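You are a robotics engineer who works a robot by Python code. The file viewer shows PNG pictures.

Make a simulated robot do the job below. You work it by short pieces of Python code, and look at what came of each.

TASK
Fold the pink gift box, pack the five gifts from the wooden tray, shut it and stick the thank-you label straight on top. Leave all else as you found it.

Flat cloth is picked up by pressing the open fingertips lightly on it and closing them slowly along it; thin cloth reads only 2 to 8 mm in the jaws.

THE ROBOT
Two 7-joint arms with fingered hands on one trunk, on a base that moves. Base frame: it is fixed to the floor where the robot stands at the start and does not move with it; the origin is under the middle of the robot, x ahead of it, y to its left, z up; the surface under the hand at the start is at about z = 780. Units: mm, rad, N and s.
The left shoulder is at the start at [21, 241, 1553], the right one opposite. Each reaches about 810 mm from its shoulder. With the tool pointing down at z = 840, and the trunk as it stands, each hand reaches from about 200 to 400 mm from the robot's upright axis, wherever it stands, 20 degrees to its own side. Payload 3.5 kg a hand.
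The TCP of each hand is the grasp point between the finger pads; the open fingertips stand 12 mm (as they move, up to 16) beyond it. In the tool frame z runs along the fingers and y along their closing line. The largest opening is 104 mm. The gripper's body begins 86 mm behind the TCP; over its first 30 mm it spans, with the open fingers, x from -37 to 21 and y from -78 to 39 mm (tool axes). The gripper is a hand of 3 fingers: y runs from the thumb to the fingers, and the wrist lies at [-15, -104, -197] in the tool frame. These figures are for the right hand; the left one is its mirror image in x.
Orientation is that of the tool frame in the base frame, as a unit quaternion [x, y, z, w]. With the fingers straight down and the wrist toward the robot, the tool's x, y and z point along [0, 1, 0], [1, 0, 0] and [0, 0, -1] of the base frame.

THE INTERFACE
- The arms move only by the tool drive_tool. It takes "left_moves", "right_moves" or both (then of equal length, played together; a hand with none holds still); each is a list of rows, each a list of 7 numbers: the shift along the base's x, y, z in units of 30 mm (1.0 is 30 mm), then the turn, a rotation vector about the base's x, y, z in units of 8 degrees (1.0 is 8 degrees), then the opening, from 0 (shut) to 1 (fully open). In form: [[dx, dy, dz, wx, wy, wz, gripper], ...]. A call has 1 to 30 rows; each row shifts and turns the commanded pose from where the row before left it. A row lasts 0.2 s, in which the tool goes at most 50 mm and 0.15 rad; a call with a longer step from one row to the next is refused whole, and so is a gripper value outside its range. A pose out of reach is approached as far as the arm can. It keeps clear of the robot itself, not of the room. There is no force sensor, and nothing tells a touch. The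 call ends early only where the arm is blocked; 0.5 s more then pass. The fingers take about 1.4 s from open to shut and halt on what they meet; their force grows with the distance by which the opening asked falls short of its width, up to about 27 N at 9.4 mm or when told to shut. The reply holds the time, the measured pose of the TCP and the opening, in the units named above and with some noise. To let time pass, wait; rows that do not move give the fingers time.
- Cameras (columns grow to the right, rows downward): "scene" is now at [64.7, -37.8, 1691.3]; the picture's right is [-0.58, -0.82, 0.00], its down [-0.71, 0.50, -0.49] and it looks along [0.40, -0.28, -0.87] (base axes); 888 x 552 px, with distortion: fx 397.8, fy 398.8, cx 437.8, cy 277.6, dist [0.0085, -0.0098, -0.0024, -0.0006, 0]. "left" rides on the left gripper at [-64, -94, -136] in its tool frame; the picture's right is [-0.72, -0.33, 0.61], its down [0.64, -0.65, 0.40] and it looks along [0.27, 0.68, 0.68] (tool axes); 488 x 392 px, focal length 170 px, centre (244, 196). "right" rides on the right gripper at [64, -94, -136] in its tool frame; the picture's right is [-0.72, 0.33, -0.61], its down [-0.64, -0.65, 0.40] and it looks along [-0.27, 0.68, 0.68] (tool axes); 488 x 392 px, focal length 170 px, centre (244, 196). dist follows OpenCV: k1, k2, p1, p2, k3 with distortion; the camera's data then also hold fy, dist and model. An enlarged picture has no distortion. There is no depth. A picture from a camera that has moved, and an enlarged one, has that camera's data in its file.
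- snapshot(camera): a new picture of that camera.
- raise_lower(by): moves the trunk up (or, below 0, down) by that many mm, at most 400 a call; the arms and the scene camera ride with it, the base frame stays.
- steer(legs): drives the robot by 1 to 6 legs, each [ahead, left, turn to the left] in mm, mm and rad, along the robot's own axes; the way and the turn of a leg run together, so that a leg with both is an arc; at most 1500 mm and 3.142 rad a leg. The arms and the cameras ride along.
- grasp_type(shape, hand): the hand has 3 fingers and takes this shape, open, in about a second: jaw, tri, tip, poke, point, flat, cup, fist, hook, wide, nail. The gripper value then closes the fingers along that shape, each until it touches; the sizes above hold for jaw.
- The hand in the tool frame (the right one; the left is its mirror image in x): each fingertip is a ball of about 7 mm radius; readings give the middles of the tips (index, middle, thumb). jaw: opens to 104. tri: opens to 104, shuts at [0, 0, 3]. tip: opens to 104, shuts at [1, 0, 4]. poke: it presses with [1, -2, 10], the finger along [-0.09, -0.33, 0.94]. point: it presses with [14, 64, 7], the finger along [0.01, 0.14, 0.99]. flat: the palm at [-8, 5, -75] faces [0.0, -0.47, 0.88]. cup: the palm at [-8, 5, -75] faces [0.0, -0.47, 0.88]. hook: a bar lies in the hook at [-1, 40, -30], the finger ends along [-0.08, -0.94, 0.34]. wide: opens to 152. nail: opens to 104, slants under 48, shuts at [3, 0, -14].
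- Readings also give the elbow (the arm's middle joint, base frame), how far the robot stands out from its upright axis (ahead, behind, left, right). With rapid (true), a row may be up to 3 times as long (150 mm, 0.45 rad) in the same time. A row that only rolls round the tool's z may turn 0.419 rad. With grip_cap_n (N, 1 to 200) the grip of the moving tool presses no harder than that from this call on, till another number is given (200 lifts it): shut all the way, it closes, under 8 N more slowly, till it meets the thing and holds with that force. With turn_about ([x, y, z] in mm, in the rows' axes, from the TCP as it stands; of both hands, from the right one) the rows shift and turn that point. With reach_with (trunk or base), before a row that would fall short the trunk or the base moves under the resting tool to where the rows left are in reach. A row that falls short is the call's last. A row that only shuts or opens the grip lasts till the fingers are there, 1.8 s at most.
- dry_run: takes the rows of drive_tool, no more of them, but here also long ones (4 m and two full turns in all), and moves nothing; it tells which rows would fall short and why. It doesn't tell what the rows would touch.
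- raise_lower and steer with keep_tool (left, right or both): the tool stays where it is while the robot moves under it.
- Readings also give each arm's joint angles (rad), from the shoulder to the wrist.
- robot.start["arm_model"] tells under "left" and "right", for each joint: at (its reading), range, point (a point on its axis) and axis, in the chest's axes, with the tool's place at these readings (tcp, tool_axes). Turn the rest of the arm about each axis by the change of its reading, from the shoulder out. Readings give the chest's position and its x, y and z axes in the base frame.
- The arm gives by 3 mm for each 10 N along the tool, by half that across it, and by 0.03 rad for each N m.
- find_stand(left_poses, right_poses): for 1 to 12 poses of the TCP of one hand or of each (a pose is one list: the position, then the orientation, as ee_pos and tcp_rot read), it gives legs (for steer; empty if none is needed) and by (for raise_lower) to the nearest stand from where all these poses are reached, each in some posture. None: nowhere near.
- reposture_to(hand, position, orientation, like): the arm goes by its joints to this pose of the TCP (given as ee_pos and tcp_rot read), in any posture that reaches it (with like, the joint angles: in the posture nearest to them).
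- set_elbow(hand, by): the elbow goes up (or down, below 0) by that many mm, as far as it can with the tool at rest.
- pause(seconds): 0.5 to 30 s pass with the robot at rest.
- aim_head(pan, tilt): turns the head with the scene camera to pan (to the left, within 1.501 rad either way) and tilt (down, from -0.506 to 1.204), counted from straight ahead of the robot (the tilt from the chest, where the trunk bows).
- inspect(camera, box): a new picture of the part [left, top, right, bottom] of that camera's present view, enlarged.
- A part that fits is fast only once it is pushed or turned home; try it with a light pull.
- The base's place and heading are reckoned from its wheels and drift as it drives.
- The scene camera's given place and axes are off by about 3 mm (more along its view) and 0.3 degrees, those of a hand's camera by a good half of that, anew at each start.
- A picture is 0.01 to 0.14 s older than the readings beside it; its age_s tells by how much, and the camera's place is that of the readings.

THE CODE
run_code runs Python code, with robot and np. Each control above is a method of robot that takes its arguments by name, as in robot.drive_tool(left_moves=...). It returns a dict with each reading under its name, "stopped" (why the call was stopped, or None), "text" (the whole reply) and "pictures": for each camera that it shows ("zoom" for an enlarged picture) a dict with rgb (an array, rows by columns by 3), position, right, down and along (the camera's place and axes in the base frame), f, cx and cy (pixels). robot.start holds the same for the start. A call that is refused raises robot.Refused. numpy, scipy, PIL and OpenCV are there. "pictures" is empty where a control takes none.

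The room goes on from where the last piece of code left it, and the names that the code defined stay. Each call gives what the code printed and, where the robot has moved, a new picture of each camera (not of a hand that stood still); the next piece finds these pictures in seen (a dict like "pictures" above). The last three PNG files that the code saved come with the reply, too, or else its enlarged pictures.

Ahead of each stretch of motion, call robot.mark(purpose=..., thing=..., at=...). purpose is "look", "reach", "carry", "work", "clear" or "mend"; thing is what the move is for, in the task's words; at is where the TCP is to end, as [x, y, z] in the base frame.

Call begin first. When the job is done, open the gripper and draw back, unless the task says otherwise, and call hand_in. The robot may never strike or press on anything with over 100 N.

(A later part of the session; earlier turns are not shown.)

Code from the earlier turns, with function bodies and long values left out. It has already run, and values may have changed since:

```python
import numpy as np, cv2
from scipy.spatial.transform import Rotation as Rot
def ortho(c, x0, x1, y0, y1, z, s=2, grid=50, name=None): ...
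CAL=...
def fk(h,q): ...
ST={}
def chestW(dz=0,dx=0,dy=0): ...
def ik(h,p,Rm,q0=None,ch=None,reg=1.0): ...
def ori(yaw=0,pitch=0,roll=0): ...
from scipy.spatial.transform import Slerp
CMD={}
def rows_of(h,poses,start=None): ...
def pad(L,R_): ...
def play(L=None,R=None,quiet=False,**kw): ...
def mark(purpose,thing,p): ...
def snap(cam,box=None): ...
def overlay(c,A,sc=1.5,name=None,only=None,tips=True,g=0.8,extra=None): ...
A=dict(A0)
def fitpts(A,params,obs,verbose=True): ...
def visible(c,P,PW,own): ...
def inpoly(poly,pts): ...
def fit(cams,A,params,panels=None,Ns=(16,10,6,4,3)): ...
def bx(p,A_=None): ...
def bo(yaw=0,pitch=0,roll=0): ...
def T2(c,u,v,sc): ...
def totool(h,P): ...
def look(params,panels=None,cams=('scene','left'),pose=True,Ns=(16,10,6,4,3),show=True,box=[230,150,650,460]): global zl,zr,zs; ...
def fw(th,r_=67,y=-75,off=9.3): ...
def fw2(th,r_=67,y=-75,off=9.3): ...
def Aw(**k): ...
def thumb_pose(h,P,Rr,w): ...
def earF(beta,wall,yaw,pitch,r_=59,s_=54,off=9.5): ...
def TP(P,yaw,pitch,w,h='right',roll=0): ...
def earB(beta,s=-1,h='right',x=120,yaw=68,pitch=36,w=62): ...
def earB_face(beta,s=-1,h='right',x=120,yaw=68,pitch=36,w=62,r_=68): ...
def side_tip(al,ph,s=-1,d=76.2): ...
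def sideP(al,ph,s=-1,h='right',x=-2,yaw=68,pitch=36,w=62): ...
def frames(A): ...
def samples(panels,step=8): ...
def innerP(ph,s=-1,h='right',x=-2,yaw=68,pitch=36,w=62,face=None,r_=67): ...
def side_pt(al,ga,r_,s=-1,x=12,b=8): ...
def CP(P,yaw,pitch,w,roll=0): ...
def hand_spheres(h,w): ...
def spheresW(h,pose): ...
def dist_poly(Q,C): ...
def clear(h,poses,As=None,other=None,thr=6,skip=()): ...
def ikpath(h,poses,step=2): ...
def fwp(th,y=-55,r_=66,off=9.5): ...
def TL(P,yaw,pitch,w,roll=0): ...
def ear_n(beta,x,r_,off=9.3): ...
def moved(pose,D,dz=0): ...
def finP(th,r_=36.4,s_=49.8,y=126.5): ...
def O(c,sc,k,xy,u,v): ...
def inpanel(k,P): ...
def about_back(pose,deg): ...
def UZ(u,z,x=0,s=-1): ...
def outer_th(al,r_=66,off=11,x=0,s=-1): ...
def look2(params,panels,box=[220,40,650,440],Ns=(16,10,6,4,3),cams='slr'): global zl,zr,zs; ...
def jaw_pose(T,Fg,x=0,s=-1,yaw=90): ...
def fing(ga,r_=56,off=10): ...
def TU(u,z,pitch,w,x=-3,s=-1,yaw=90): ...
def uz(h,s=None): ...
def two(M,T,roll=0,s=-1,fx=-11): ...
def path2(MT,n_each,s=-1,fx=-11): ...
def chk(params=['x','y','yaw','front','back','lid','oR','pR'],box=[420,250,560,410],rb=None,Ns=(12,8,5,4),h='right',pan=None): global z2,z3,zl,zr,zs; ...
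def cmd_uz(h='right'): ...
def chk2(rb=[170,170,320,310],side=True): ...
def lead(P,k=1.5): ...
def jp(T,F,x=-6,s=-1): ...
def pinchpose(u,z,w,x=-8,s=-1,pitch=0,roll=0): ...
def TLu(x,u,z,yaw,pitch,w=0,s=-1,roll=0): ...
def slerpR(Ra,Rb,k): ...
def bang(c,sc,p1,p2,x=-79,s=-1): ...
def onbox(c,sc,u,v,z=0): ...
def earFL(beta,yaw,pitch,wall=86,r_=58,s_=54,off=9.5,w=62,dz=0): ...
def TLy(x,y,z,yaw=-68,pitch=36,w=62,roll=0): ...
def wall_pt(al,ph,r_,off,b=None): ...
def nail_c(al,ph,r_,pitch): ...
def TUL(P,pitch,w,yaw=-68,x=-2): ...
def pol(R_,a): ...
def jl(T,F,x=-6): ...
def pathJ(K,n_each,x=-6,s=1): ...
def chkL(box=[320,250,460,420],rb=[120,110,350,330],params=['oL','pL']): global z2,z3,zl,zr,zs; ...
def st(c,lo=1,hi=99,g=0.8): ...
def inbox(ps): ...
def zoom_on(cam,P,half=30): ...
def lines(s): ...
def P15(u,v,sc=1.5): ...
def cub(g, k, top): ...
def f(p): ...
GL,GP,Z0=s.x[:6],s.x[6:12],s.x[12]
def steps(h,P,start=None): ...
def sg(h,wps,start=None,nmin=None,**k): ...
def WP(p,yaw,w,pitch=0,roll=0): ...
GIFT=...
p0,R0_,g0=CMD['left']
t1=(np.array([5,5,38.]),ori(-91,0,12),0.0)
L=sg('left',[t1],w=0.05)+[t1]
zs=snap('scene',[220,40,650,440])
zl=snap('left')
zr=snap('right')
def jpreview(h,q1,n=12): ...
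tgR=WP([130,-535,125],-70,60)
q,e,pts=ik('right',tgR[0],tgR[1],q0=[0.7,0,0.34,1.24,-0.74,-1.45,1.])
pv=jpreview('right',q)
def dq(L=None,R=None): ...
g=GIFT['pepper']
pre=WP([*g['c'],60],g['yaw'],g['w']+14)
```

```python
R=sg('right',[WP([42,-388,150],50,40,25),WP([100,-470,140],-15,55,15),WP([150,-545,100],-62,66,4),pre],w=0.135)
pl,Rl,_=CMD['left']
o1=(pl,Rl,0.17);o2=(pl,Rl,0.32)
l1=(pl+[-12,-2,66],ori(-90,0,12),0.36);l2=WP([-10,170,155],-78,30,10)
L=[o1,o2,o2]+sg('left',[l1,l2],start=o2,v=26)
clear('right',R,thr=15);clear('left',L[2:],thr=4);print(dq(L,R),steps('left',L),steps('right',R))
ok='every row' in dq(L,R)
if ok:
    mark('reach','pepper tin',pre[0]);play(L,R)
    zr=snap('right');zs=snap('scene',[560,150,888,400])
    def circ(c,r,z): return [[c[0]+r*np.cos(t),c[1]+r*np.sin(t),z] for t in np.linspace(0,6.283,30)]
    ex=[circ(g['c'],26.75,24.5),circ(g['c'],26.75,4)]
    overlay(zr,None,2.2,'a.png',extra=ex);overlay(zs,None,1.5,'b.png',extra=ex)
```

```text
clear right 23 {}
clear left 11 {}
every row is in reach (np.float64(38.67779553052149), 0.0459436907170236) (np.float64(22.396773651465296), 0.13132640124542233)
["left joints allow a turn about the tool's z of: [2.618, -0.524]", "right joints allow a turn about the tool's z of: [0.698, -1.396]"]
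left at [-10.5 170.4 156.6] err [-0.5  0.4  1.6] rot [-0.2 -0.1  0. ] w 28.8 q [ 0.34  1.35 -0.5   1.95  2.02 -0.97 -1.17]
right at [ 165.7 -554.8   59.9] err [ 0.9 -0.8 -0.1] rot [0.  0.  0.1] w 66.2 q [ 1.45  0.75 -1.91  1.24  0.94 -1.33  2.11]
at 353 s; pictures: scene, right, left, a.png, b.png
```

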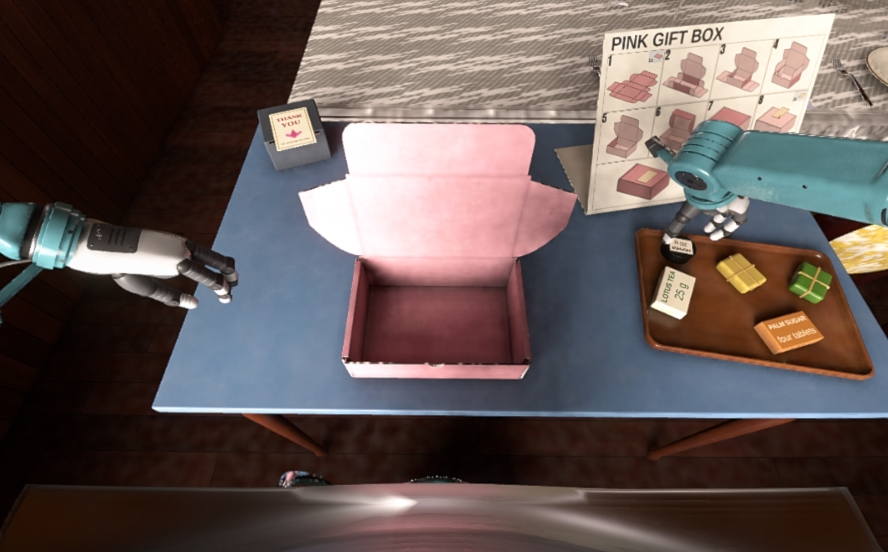

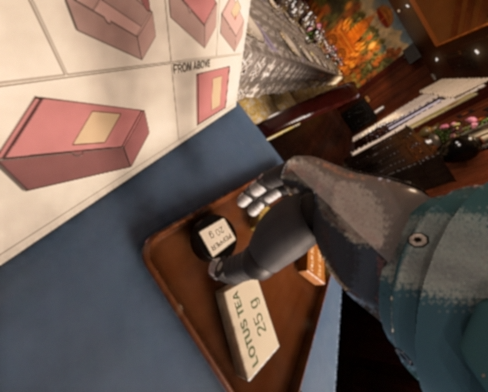

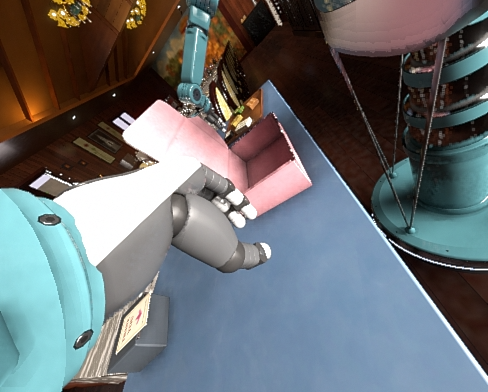

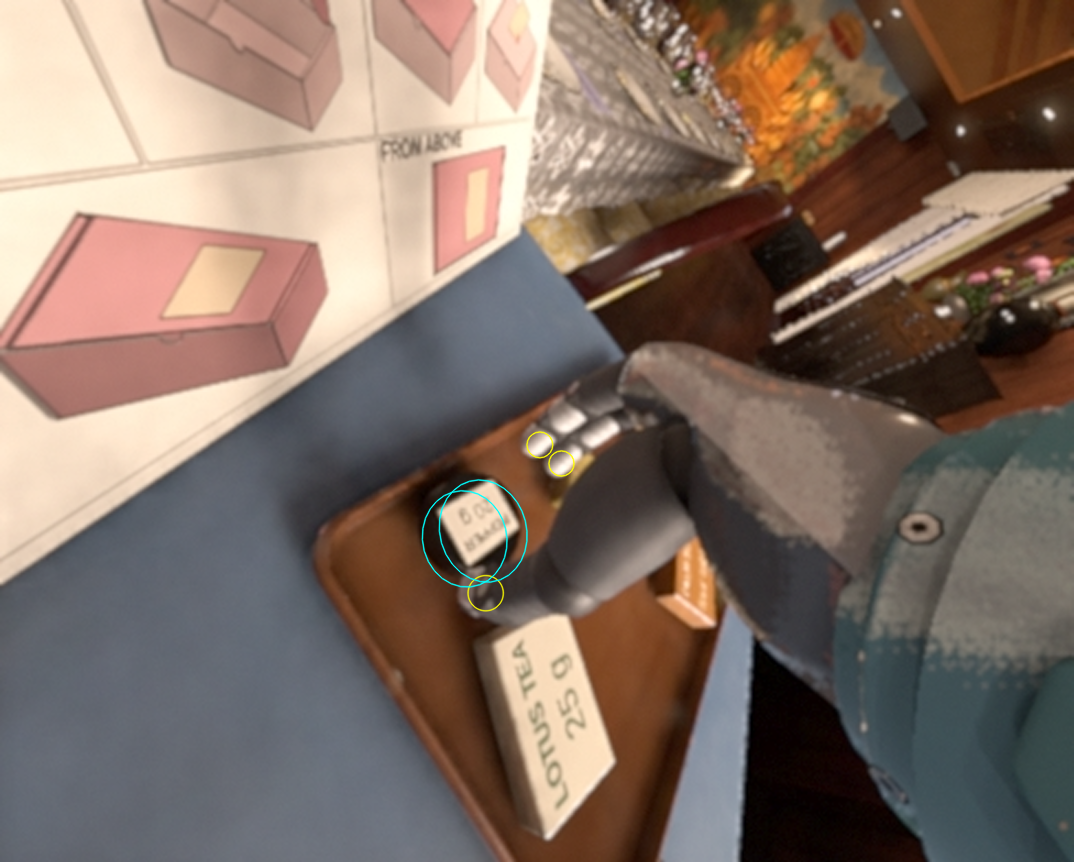

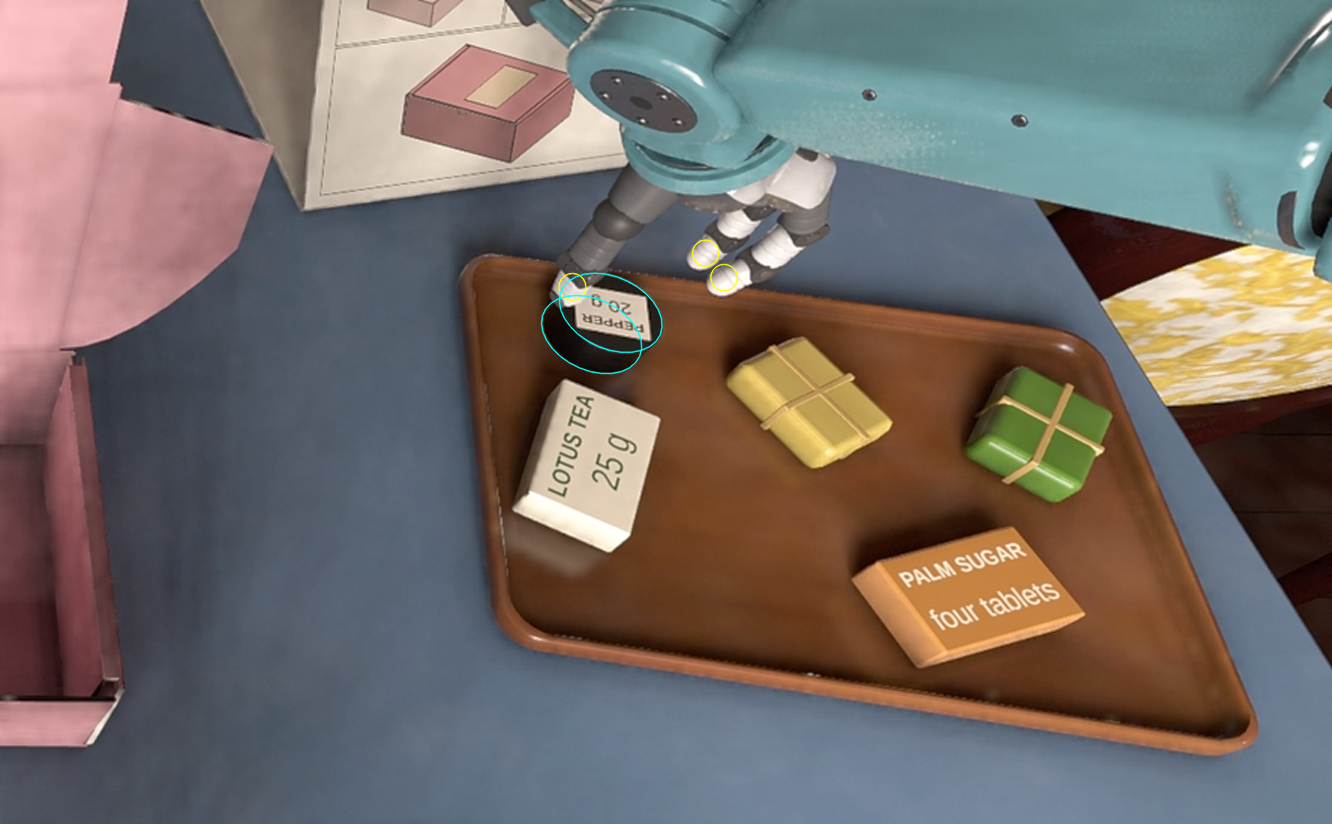

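```python
zp=snap('right',[170,200,330,390]);
def rectG(g,z): return [cub(g,k%4,z) for k in range(5)]
ex=[circ(g['c'],26.75,24.5),rectG(GL,23.2),rectG(GP,23.6)]
overlay(zp,None,2.2,'a.png',extra=ex)
print(zp['rgb'].shape,zp['position'],CAL)
ortho(zp,0,230,-720,-450,24,s=4,name='b.png');ortho(zs,-70,230,-850,-420,24,s=3,name='c.png')
```

```text
(392, 488, 3) [ 210.28 -449.42  196.34] {'scene': array([ 0. ,  0. , -0. , -0.3,  0.6, -1. ]), 'left': array([-0.  , -0.  ,  0.  ,  0.1 , -0.06,  1.1 ]), 'right': array([-0. , -0. , -0. ,  0.4, -0.7, -0.9])}
at 353 s; pictures: a.png, b.png, c.png
```

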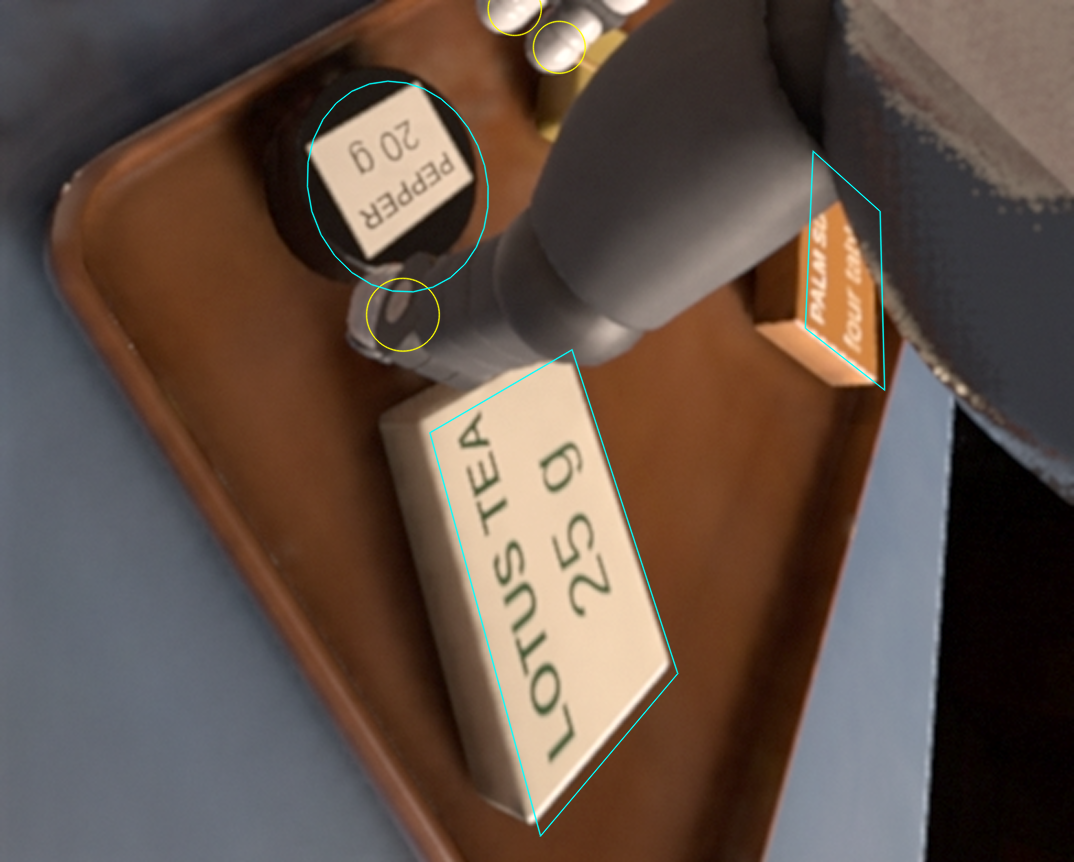

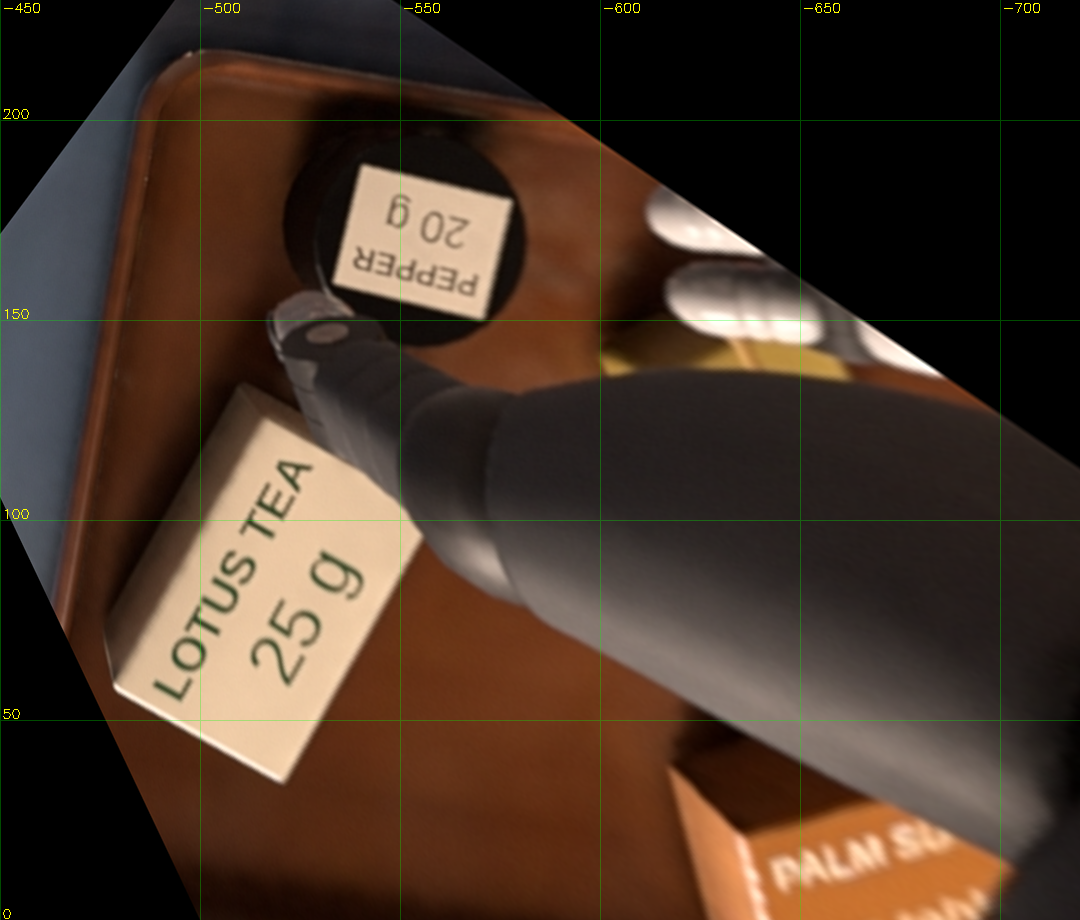

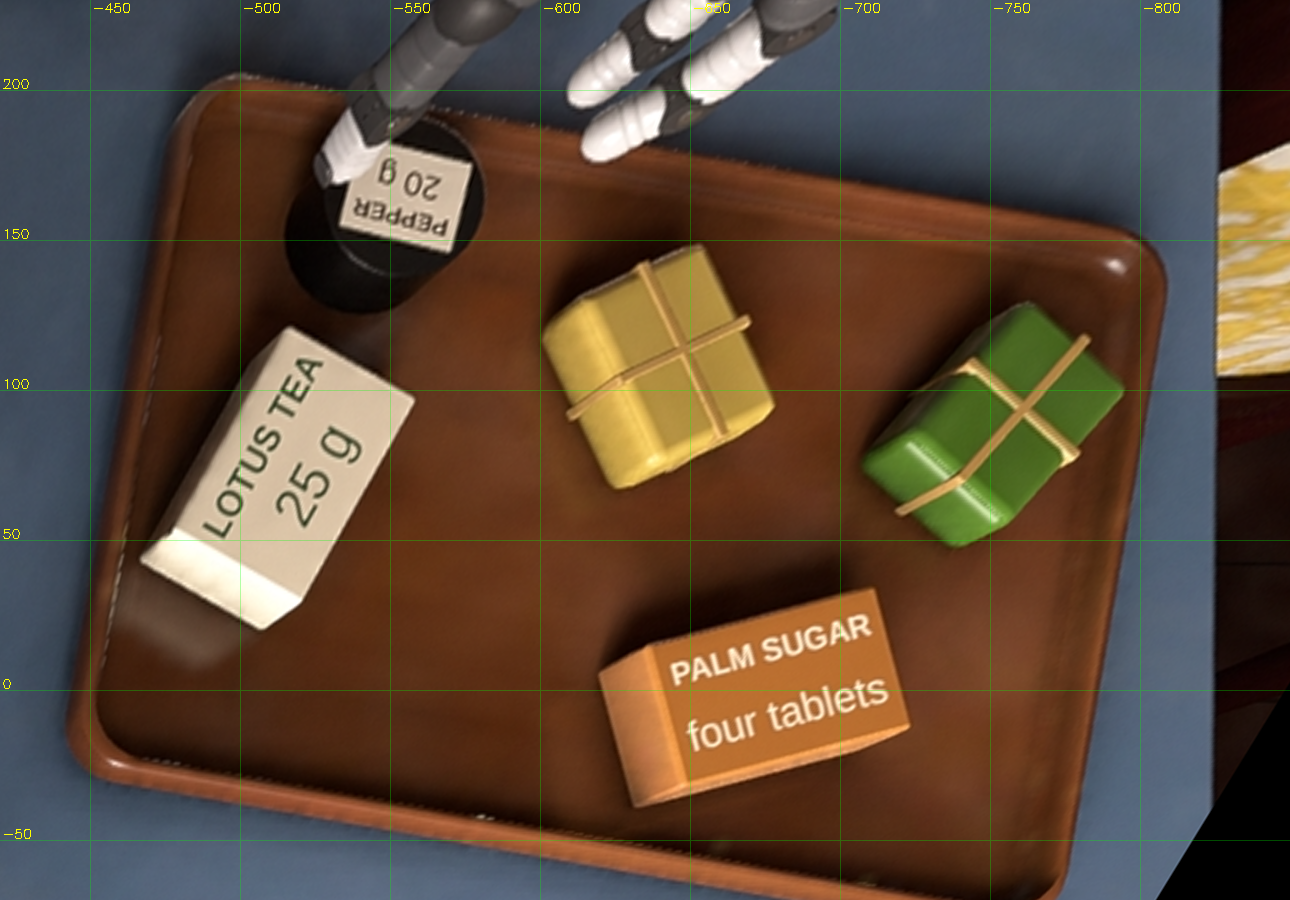

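```python
zs=snap('scene',[220,40,650,440]);zl=snap('left')
A.update(x=14,y=-119,yaw=0)
fit([zs,zl],A,['x','y','yaw','front','back','lid'],['base','front','back','lid','tuck','dL','dR','oR','oL'],Ns=(16,12,8,5,4))
for k in GIFT: GIFT[k]['c']=list(np.array(GIFT[k]['c'])+[3,-2.3])
g=GIFT['pepper']
gp=WP([169.8,-556,15],-78,g['w']+13)
R=sg('right',[gp],v=14)+[gp]
cl=(gp[0],gp[1],(g['w']-14)/104)
R+=[cl]
mark('reach','pepper tin',gp[0]);play(None,R,grip_cap_n=10)
print(ST['right_fingertips'])
zr=snap('right',[150,150,330,330]);overlay(zr,None,2,'a.png')
```

```text
{'x': 13.7, 'y': -119.1, 'yaw': -0.5, 'front': 86.0, 'back': 81.4, 'lid': 2.7} n [350, 384] rms 0.51
["right joints allow a turn about the tool's z of: [0.524, -1.396]"]
left at [-10.5 170.4 156.4] err [-0.5  0.4  1.4] rot [-0.2 -0.1  0. ] w 28.8 q [ 0.34  1.35 -0.5   1.95  2.02 -0.97 -1.17]
right at [ 169.  -556.4   15.6] err [-0.8 -0.4  0.6] rot [-0.2  0.1  0.3] w 47.0 q [ 1.35  0.67 -1.9   1.07  0.92 -1.23  2.1 ]
[[6.5, 30.0, 4.5], [-10.6, 30.6, 4.4], [-0.3, -30.3, 2.5]]
at 355 s; pictures: scene, right, a.png
```

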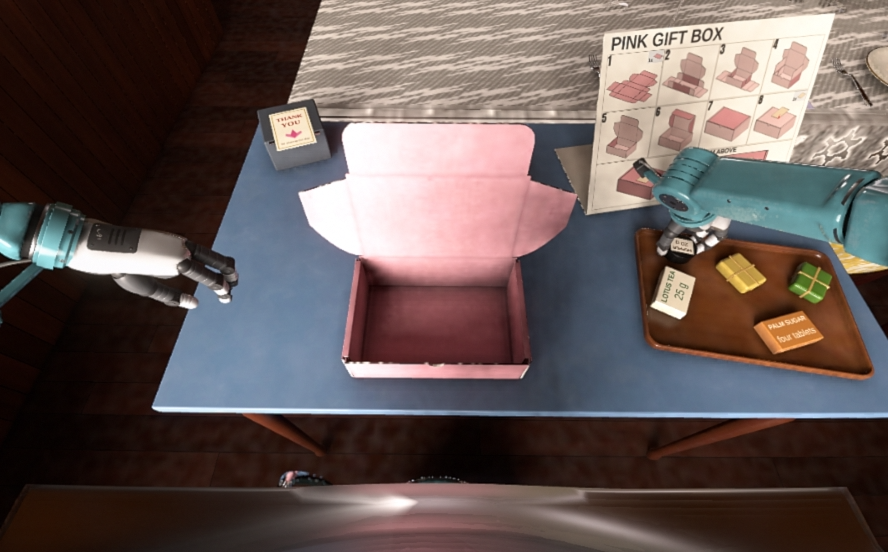

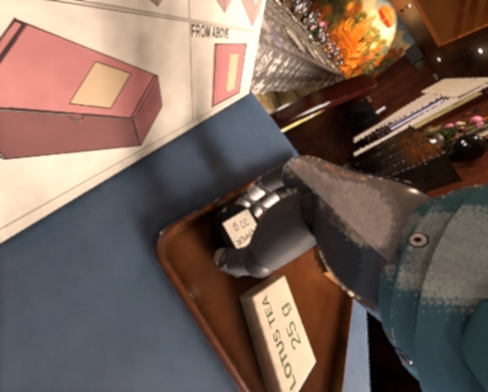

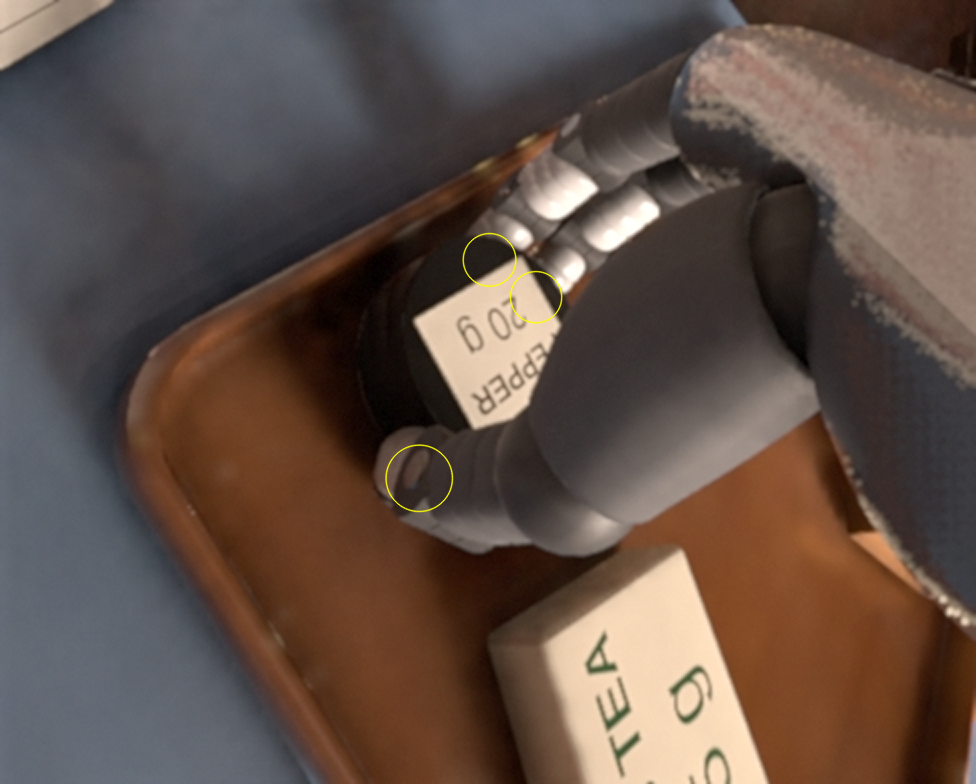

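```python
def carry_path(P,yawb,roll=0,zt=13,mid=None):
    p0,R0_,g0=CMD['right'];tgt=(bx([P[0],P[1],zt]),bo(yawb,0,roll),g0)
    def at(p,t): return (np.array(p,float),slerp2(R0_,tgt[1],t),g0)
    up=(p0+[0,0,32],R0_,g0,14)
    over=np.r_[tgt[0][:2],100]
    m1=np.array([0.45*p0[0]+0.0,0.55*p0[1]+0.45*(-290),98]);m2=np.array([min(15,tgt[0][0]),-275,118])
    wps=[up,at(m1,0.45),at(m2,0.85),(over+[0,-4,0],tgt[1],g0),(np.r_[tgt[0][:2],38],tgt[1],g0,22),(tgt[0],tgt[1],g0,10)]
    return sg('right',wps,v=32,w=0.135),tgt
def slerp2(Ra,Rb,t): return Slerp([0,1],Rot.from_matrix([Ra,Rb]))(t).as_matrix()
R,tgt=carry_path([-17,0],0)
clear('right',R,thr=10,skip=('base',));print(len(R),dq(None,R))
print(np.array([np.r_[p[0]] for p in R]).round().tolist())
```

```text
clear right 24 {'front': (6.7, 'thumbB', 23), 'table': (3.0, 'tip', 23)}
24 every row is in reach
[[170.0, -556.0, 29.0], [170.0, -556.0, 42.0], [167.0, -553.0, 54.0], [154.0, -537.0, 66.0], [133.0, -512.0, 77.0], [109.0, -482.0, 87.0], [87.0, -452.0, 95.0], [70.0, -426.0, 100.0], [52.0, -400.0, 105.0], [34.0, -373.0, 110.0], [18.0, -346.0, 113.0], [5.0, -317.0, 116.0], [-2.0, -289.0, 118.0], [-3.0, -258.0, 118.0], [-3.0, -221.0, 116.0], [-3.0, -181.0, 113.0], [-3.0, -147.0, 109.0], [-3.0, -126.0, 103.0], [-3.0, -122.0, 93.0], [-3.0, -120.0, 69.0], [-3.0, -119.0, 45.0], [-3.0, -119.0, 30.0], [-3.0, -119.0, 20.0], [-3.0, -119.0, 13.0]]
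at 355 s; pictures: scene
```

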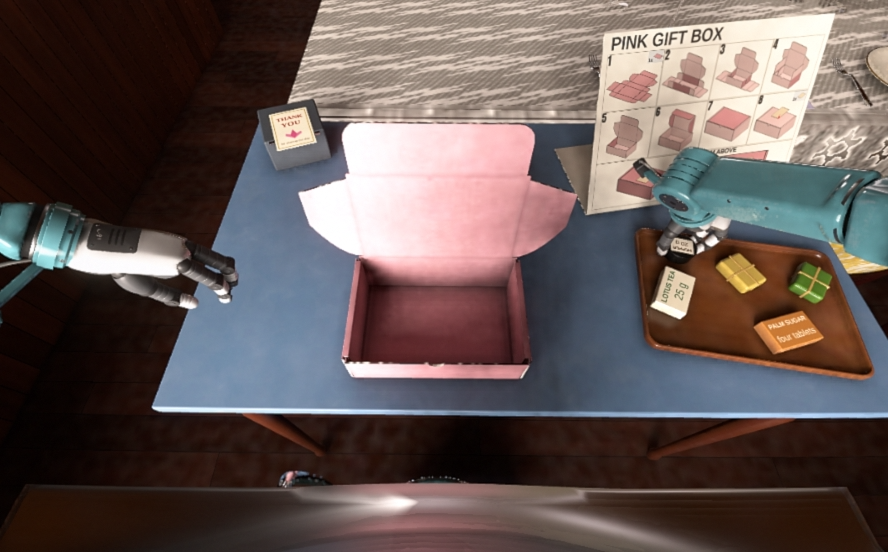

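```python
R,tgt=carry_path([-17,2],0)
mark('carry','pepper tin',tgt[0]);play(None,R)
zr=snap('right');zs=snap('scene',[320,230,560,400]);overlay(zr,A,2,'a.png');overlay(zs,None,1.5,'b.png')
```

```text
["right joints allow a turn about the tool's z of: [1.571, -3.665]"]
left at [-10.3 170.5 156.3] err [-0.3  0.5  1.3] rot [-0.2 -0.1  0. ] w 28.8 q [ 0.34  1.35 -0.5   1.95  2.02 -0.97 -1.17]
right at [  -4.5 -116.5   14.5] err [-1.2  0.4  1.5] rot [ 0.1 -0.2  0. ] w 45.2 q [ 1.25  0.16 -2.03  1.83  0.38 -1.47  2.03]
at 360 s; pictures: scene, right, a.png, b.png
```

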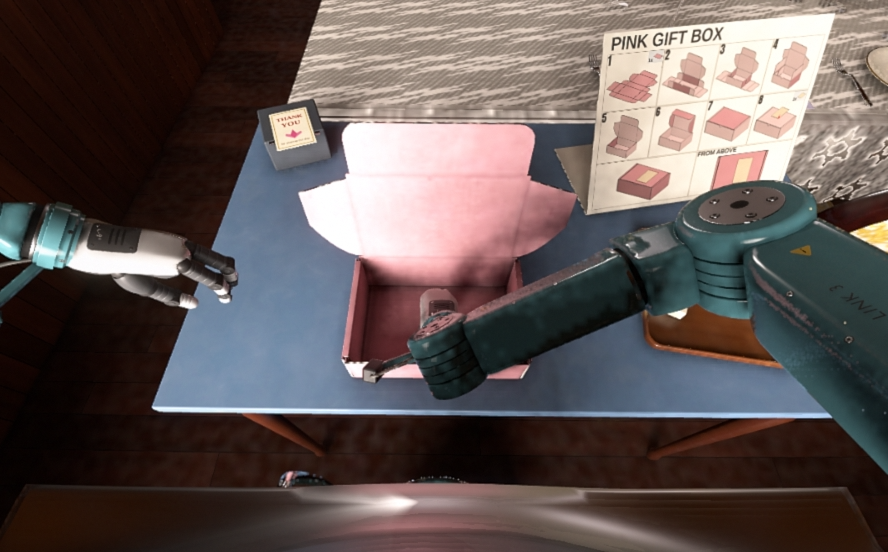

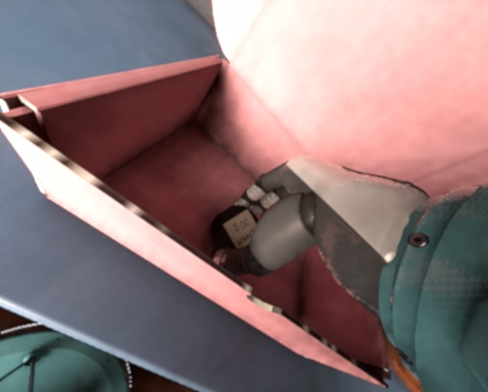

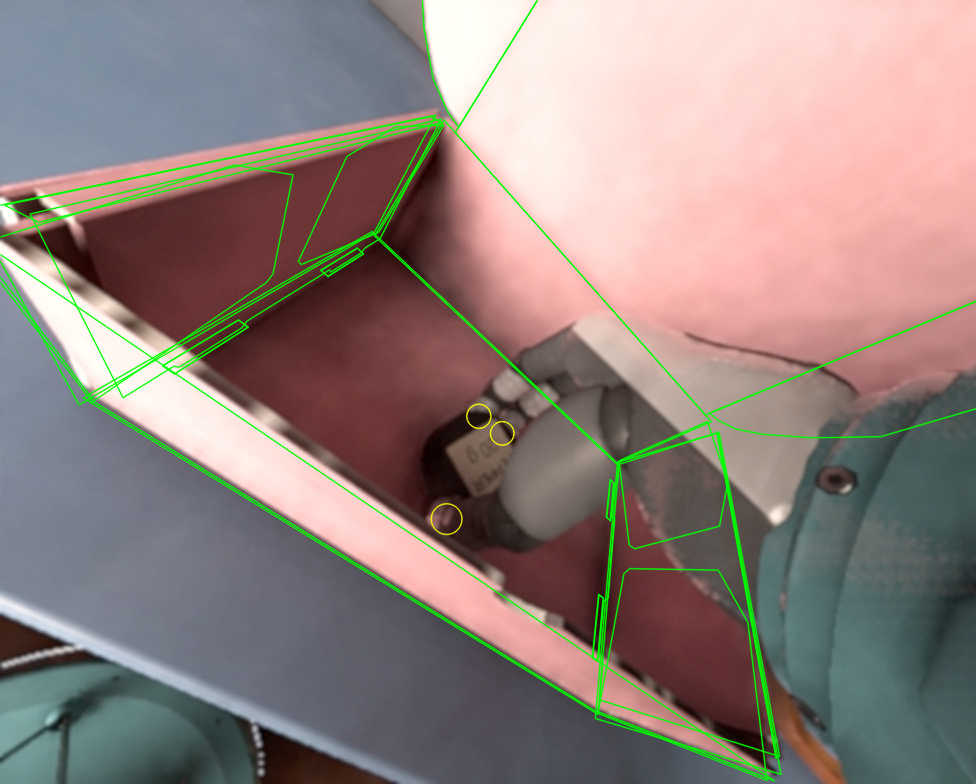

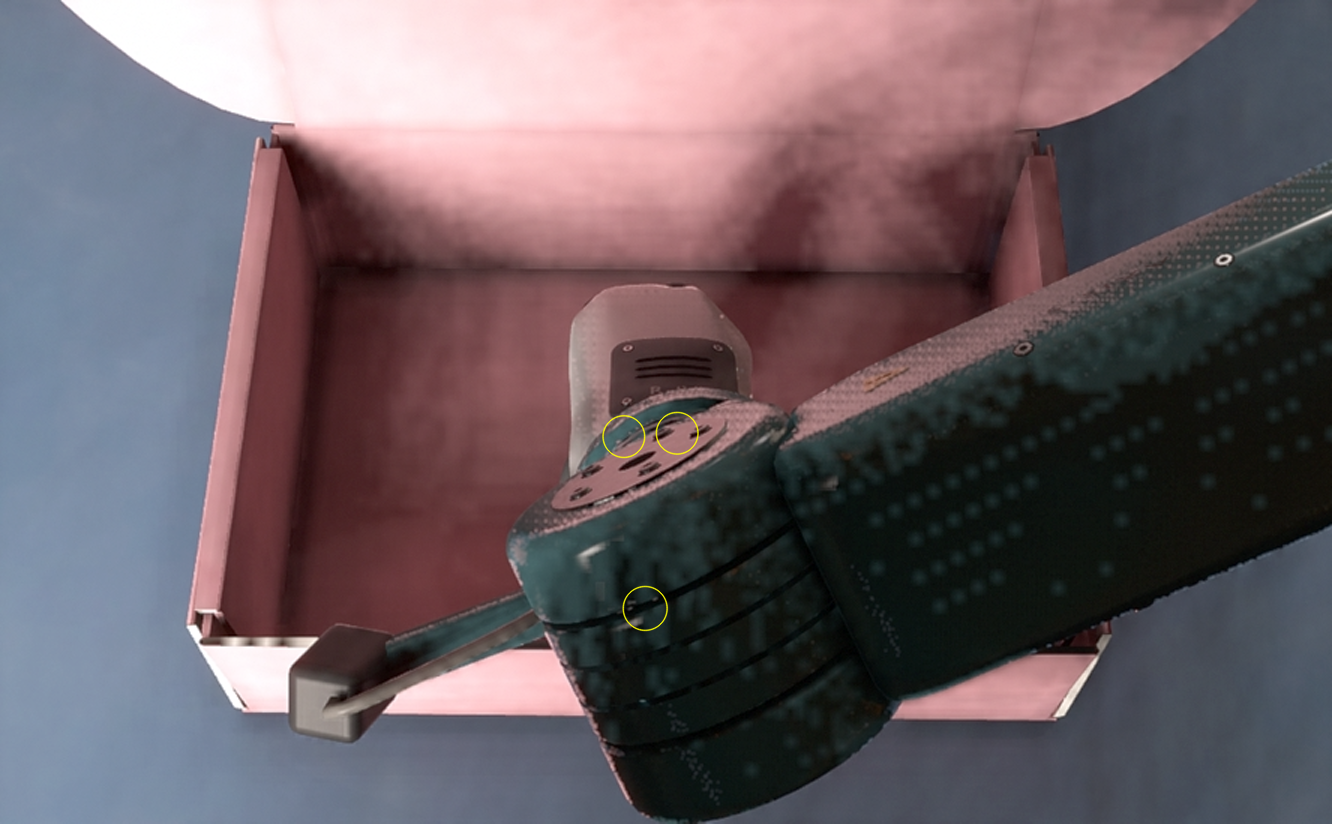

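```python
def fetch_path(key,wrel,roll=0,zg=15,wx=13,shift=(0,0)):
    g=GIFT[key];p0,R0_,g0=CMD['right'];o=(p0,R0_,wrel/104)
    Rg=ori(g['yaw'],0,roll);pg=np.r_[np.array(g['c'])+1.5*Rg[:2,0]+shift,zg];gw=(g['w']+wx)/104
    def at(p,t,gg): return (np.array(p,float),slerp2(R0_,Rg,t),gg)
    wps=[(p0+[0,0,28],R0_,o[2],14),(np.r_[p0[0]-0.3*max(0,p0[0]-10),p0[1]-6,100],R0_,o[2],28),at([min(15,p0[0]),-275,116],0.2,0.5*(o[2]+gw)),
         at([0.6*pg[0],0.6*pg[1]-0.4*290,92],0.7,gw),(np.r_[pg[:2],48],Rg,gw),(pg,Rg,gw,12)]
    P=[o,o]+sg('right',wps,start=o,v=34,w=0.135)
    return P,(pg,Rg,(g['w']-16)/104)
R,cl=fetch_path('lotus',61)
clear('right',R,thr=8,skip=('base',));t=dq(None,R);print(len(R),t)
if 'every row' in t:
    mark('clear','pepper tin',R[6][0]);play(None,R[:7],quiet=True) if False else None
    mark('reach','lotus tea',cl[0]);play(None,R+[cl],grip_cap_n=10)
    print(ST['right_fingertips'])
    zr=snap('right',[150,150,330,330]);overlay(zr,None,2,'a.png');zs=snap('scene',[320,230,560,400]);overlay(zs,A,1.5,'b.png',only=['base'],extra=[[bx(q) for q in circ([-17,0],26.75,19.5)]])
```

```text
clear right 22 {'front': (4.9, 'thumbM', 0), 'table': (3.0, 'tip', 0)}
22 every row is in reach
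["right joints allow a turn about the tool's z of: [2.618, -2.618]"]
left at [-10.3 170.5 156.3] err [-0.3  0.5  1.3] rot [-0.2 -0.1  0. ] w 28.8 q [ 0.34  1.35 -0.5   1.95  2.02 -0.97 -1.17]
right at [  79.2 -520.    17.2] err [-0.3 -0.4  2.2] rot [-0.2 -0.3 -0.2] w 78.3 q [ 1.41  1.1  -2.09  1.79  0.38 -0.92  1.91]
[[5.9, 44.4, 4.0], [-11.3, 43.9, 3.9], [0.8, -45.5, 3.7]]
at 367 s; pictures: scene, right, a.png, b.png
```

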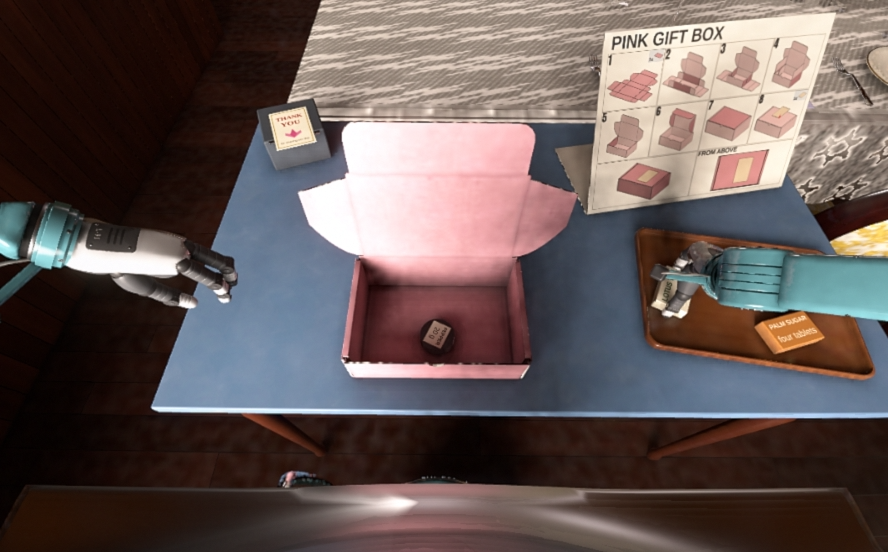

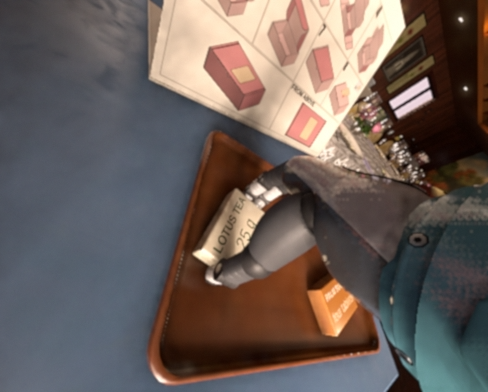

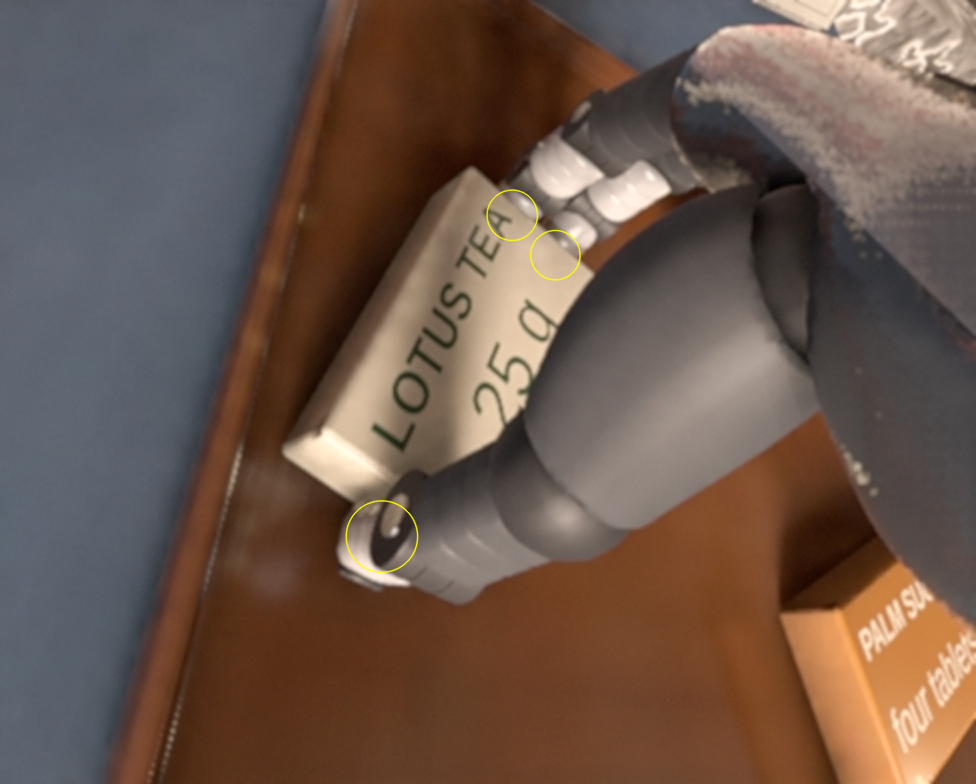

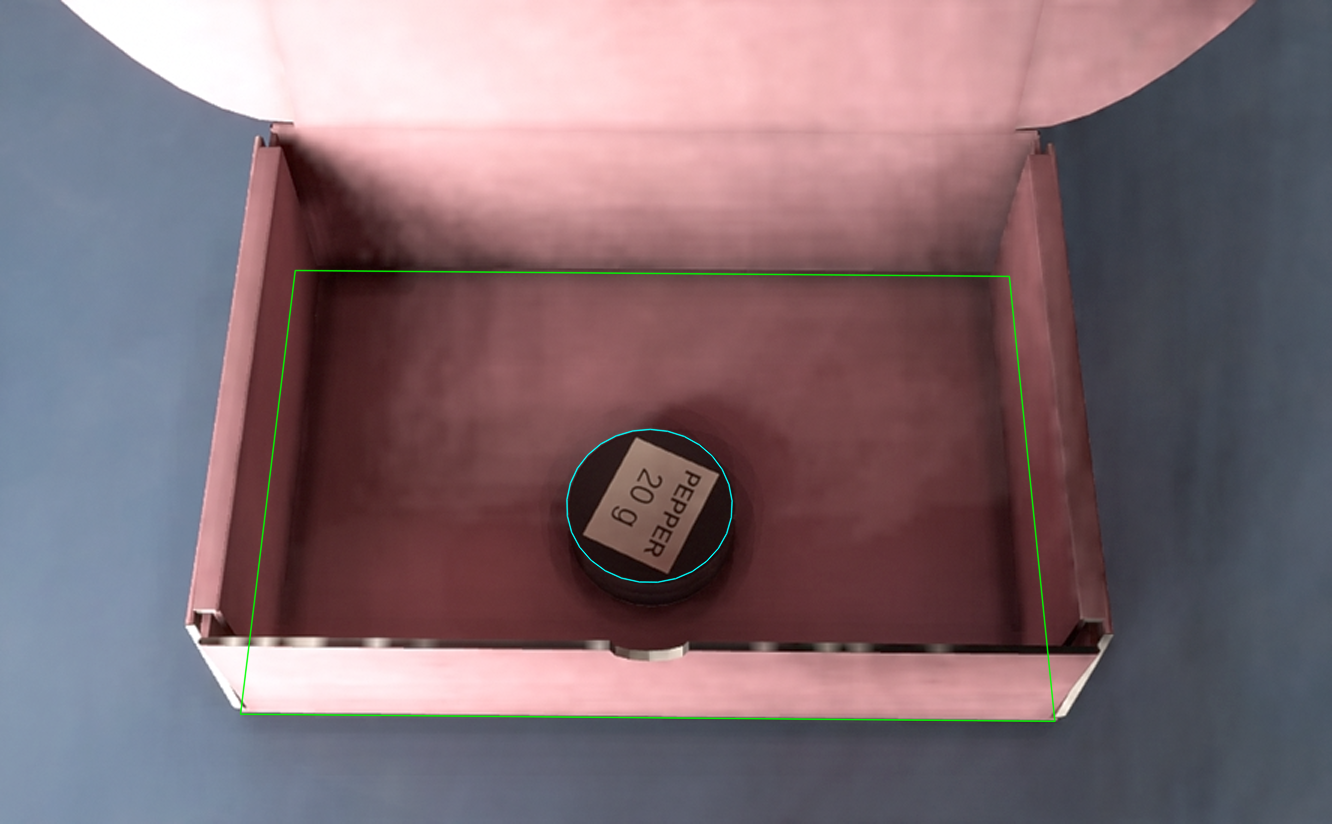

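```python
R,tgt=carry_path([-14,66],0,zt=13.5)
clear('right',R,thr=8,skip=('base',));t=dq(None,R);print(len(R),t)
if 'every row' in t:
    mark('carry','lotus tea',tgt[0]);play(None,R)
    zr=snap('right');zs=snap('scene',[320,230,560,400]);overlay(zr,None,2,'a.png');overlay(zs,A,1.5,'b.png',only=['base'])
```

```text
clear right 23 {'front': (7.8, 'thumbM', 22), 'table': (3.5, 'tip', 22)}
23 every row is in reach
["right joints allow a turn about the tool's z of: [1.047, -1.571]"]
left at [-10.3 170.5 156.3] err [-0.3  0.5  1.3] rot [-0.2 -0.1  0. ] w 28.8 q [ 0.34  1.35 -0.5   1.95  2.02 -0.97 -1.17]
right at [ -0.9 -52.6  14.4] err [-1.2  0.3  0.9] rot [0.1 0.  0.1] w 77.5 q [ 1.18 -0.02 -1.94  1.62  0.41 -1.48  1.95]
at 372 s; pictures: scene, right, a.png, b.png
```

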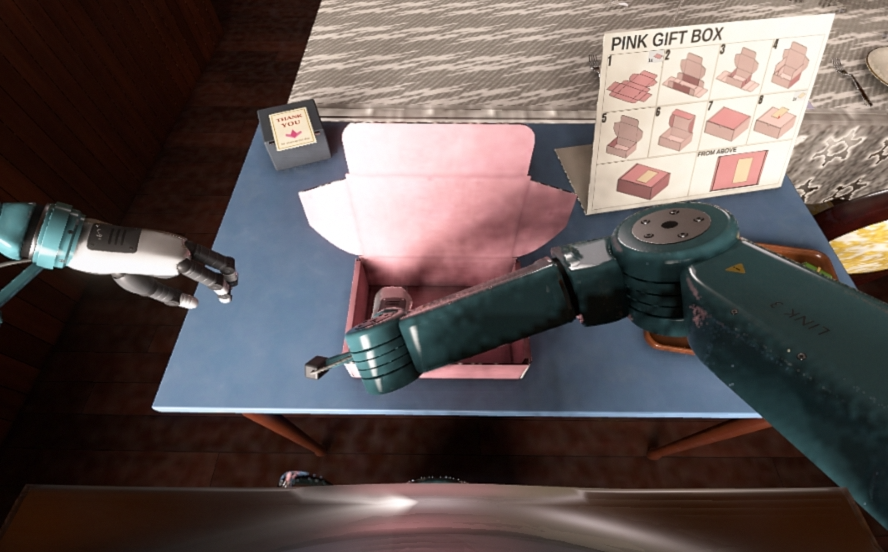

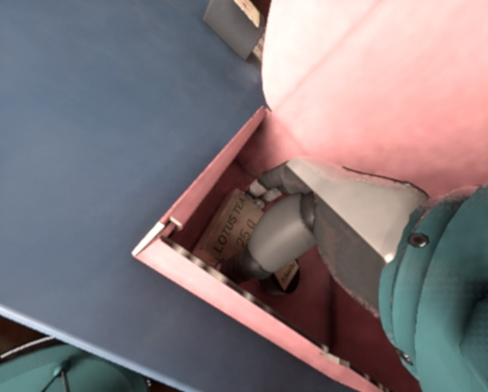

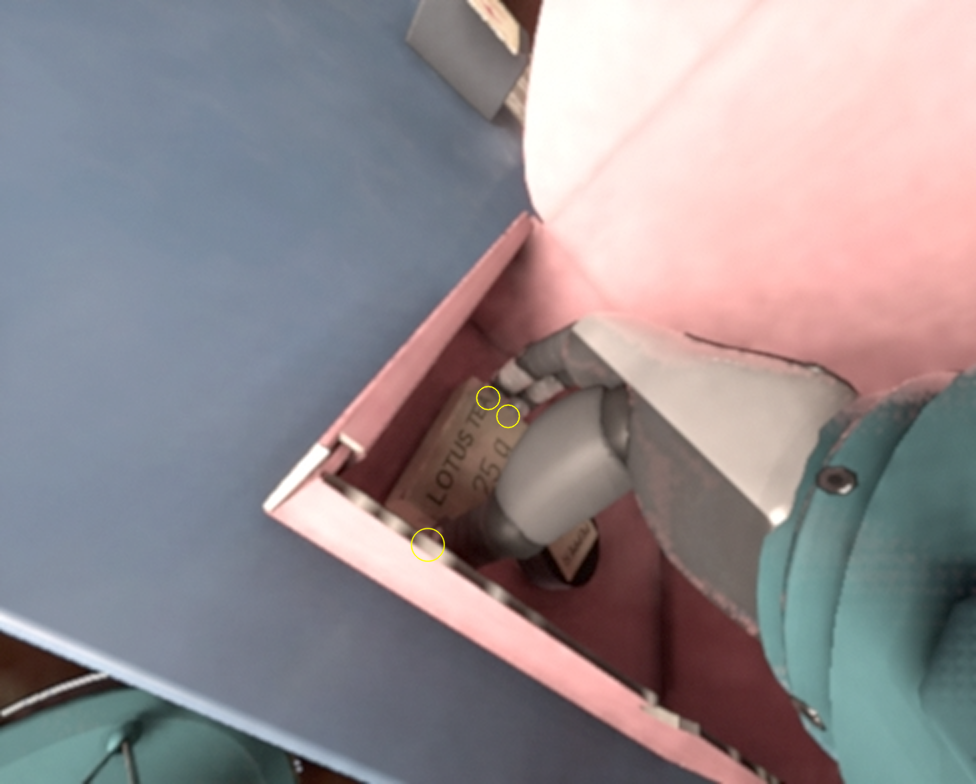

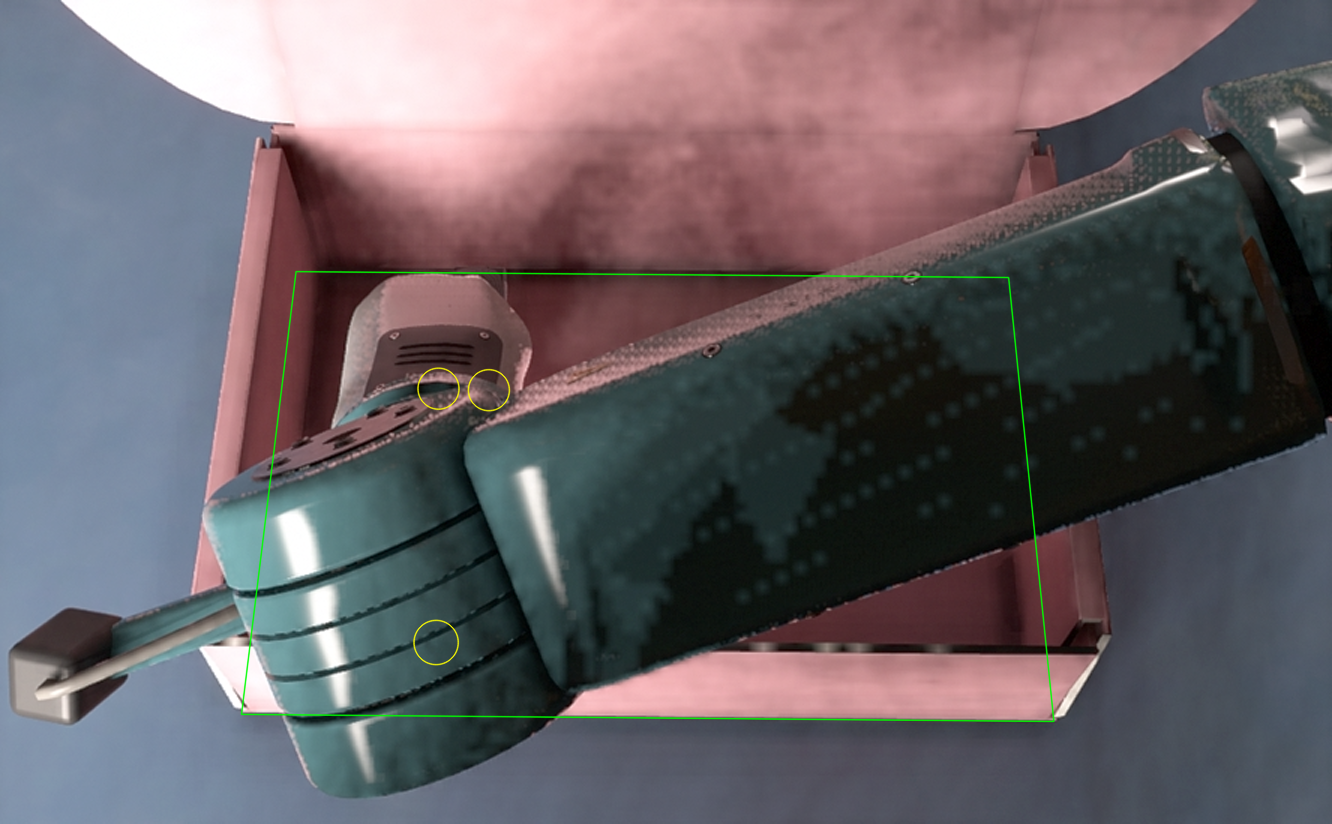

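```python
R,cl=fetch_path('palm',86);R=R[1:]
clear('right',R,thr=8,skip=('base',));t=dq(None,R);print(len(R),t)
if 'every row' in t:
    mark('reach','palm sugar',cl[0]);play(None,R+[cl],grip_cap_n=10)
    print(ST['right_fingertips'])
    zr=snap('right',[150,150,330,330]);overlay(zr,None,2,'a.png');zs=snap('scene',[320,230,560,400]);ortho(zs,-90,120,-260,20,19,s=4,name='b.png',grid=20)
```

```text
clear right 27 {'front': (0.1, 'thumbIP', 0), 'table': (3.5, 'tip', 0)}
27 every row is in reach
["right joints allow a turn about the tool's z of: [1.745, -2.443]"]
left at [-10.3 170.4 156.3] err [-0.3  0.4  1.3] rot [-0.2 -0.1  0. ] w 28.8 q [ 0.34  1.35 -0.5   1.95  2.02 -0.97 -1.17]
right at [   7.4 -682.1   15.3] err [ 1.4 -0.1  0.3] rot [0.  0.  0.3] w 78.0 q [ 1.24  1.3  -1.88  1.63  0.64 -1.1   2.15]
[[6.9, 45.7, 3.7], [-12.0, 46.2, 5.0], [1.6, -44.8, 3.2]]
at 380 s; pictures: scene, right, a.png, b.png
```

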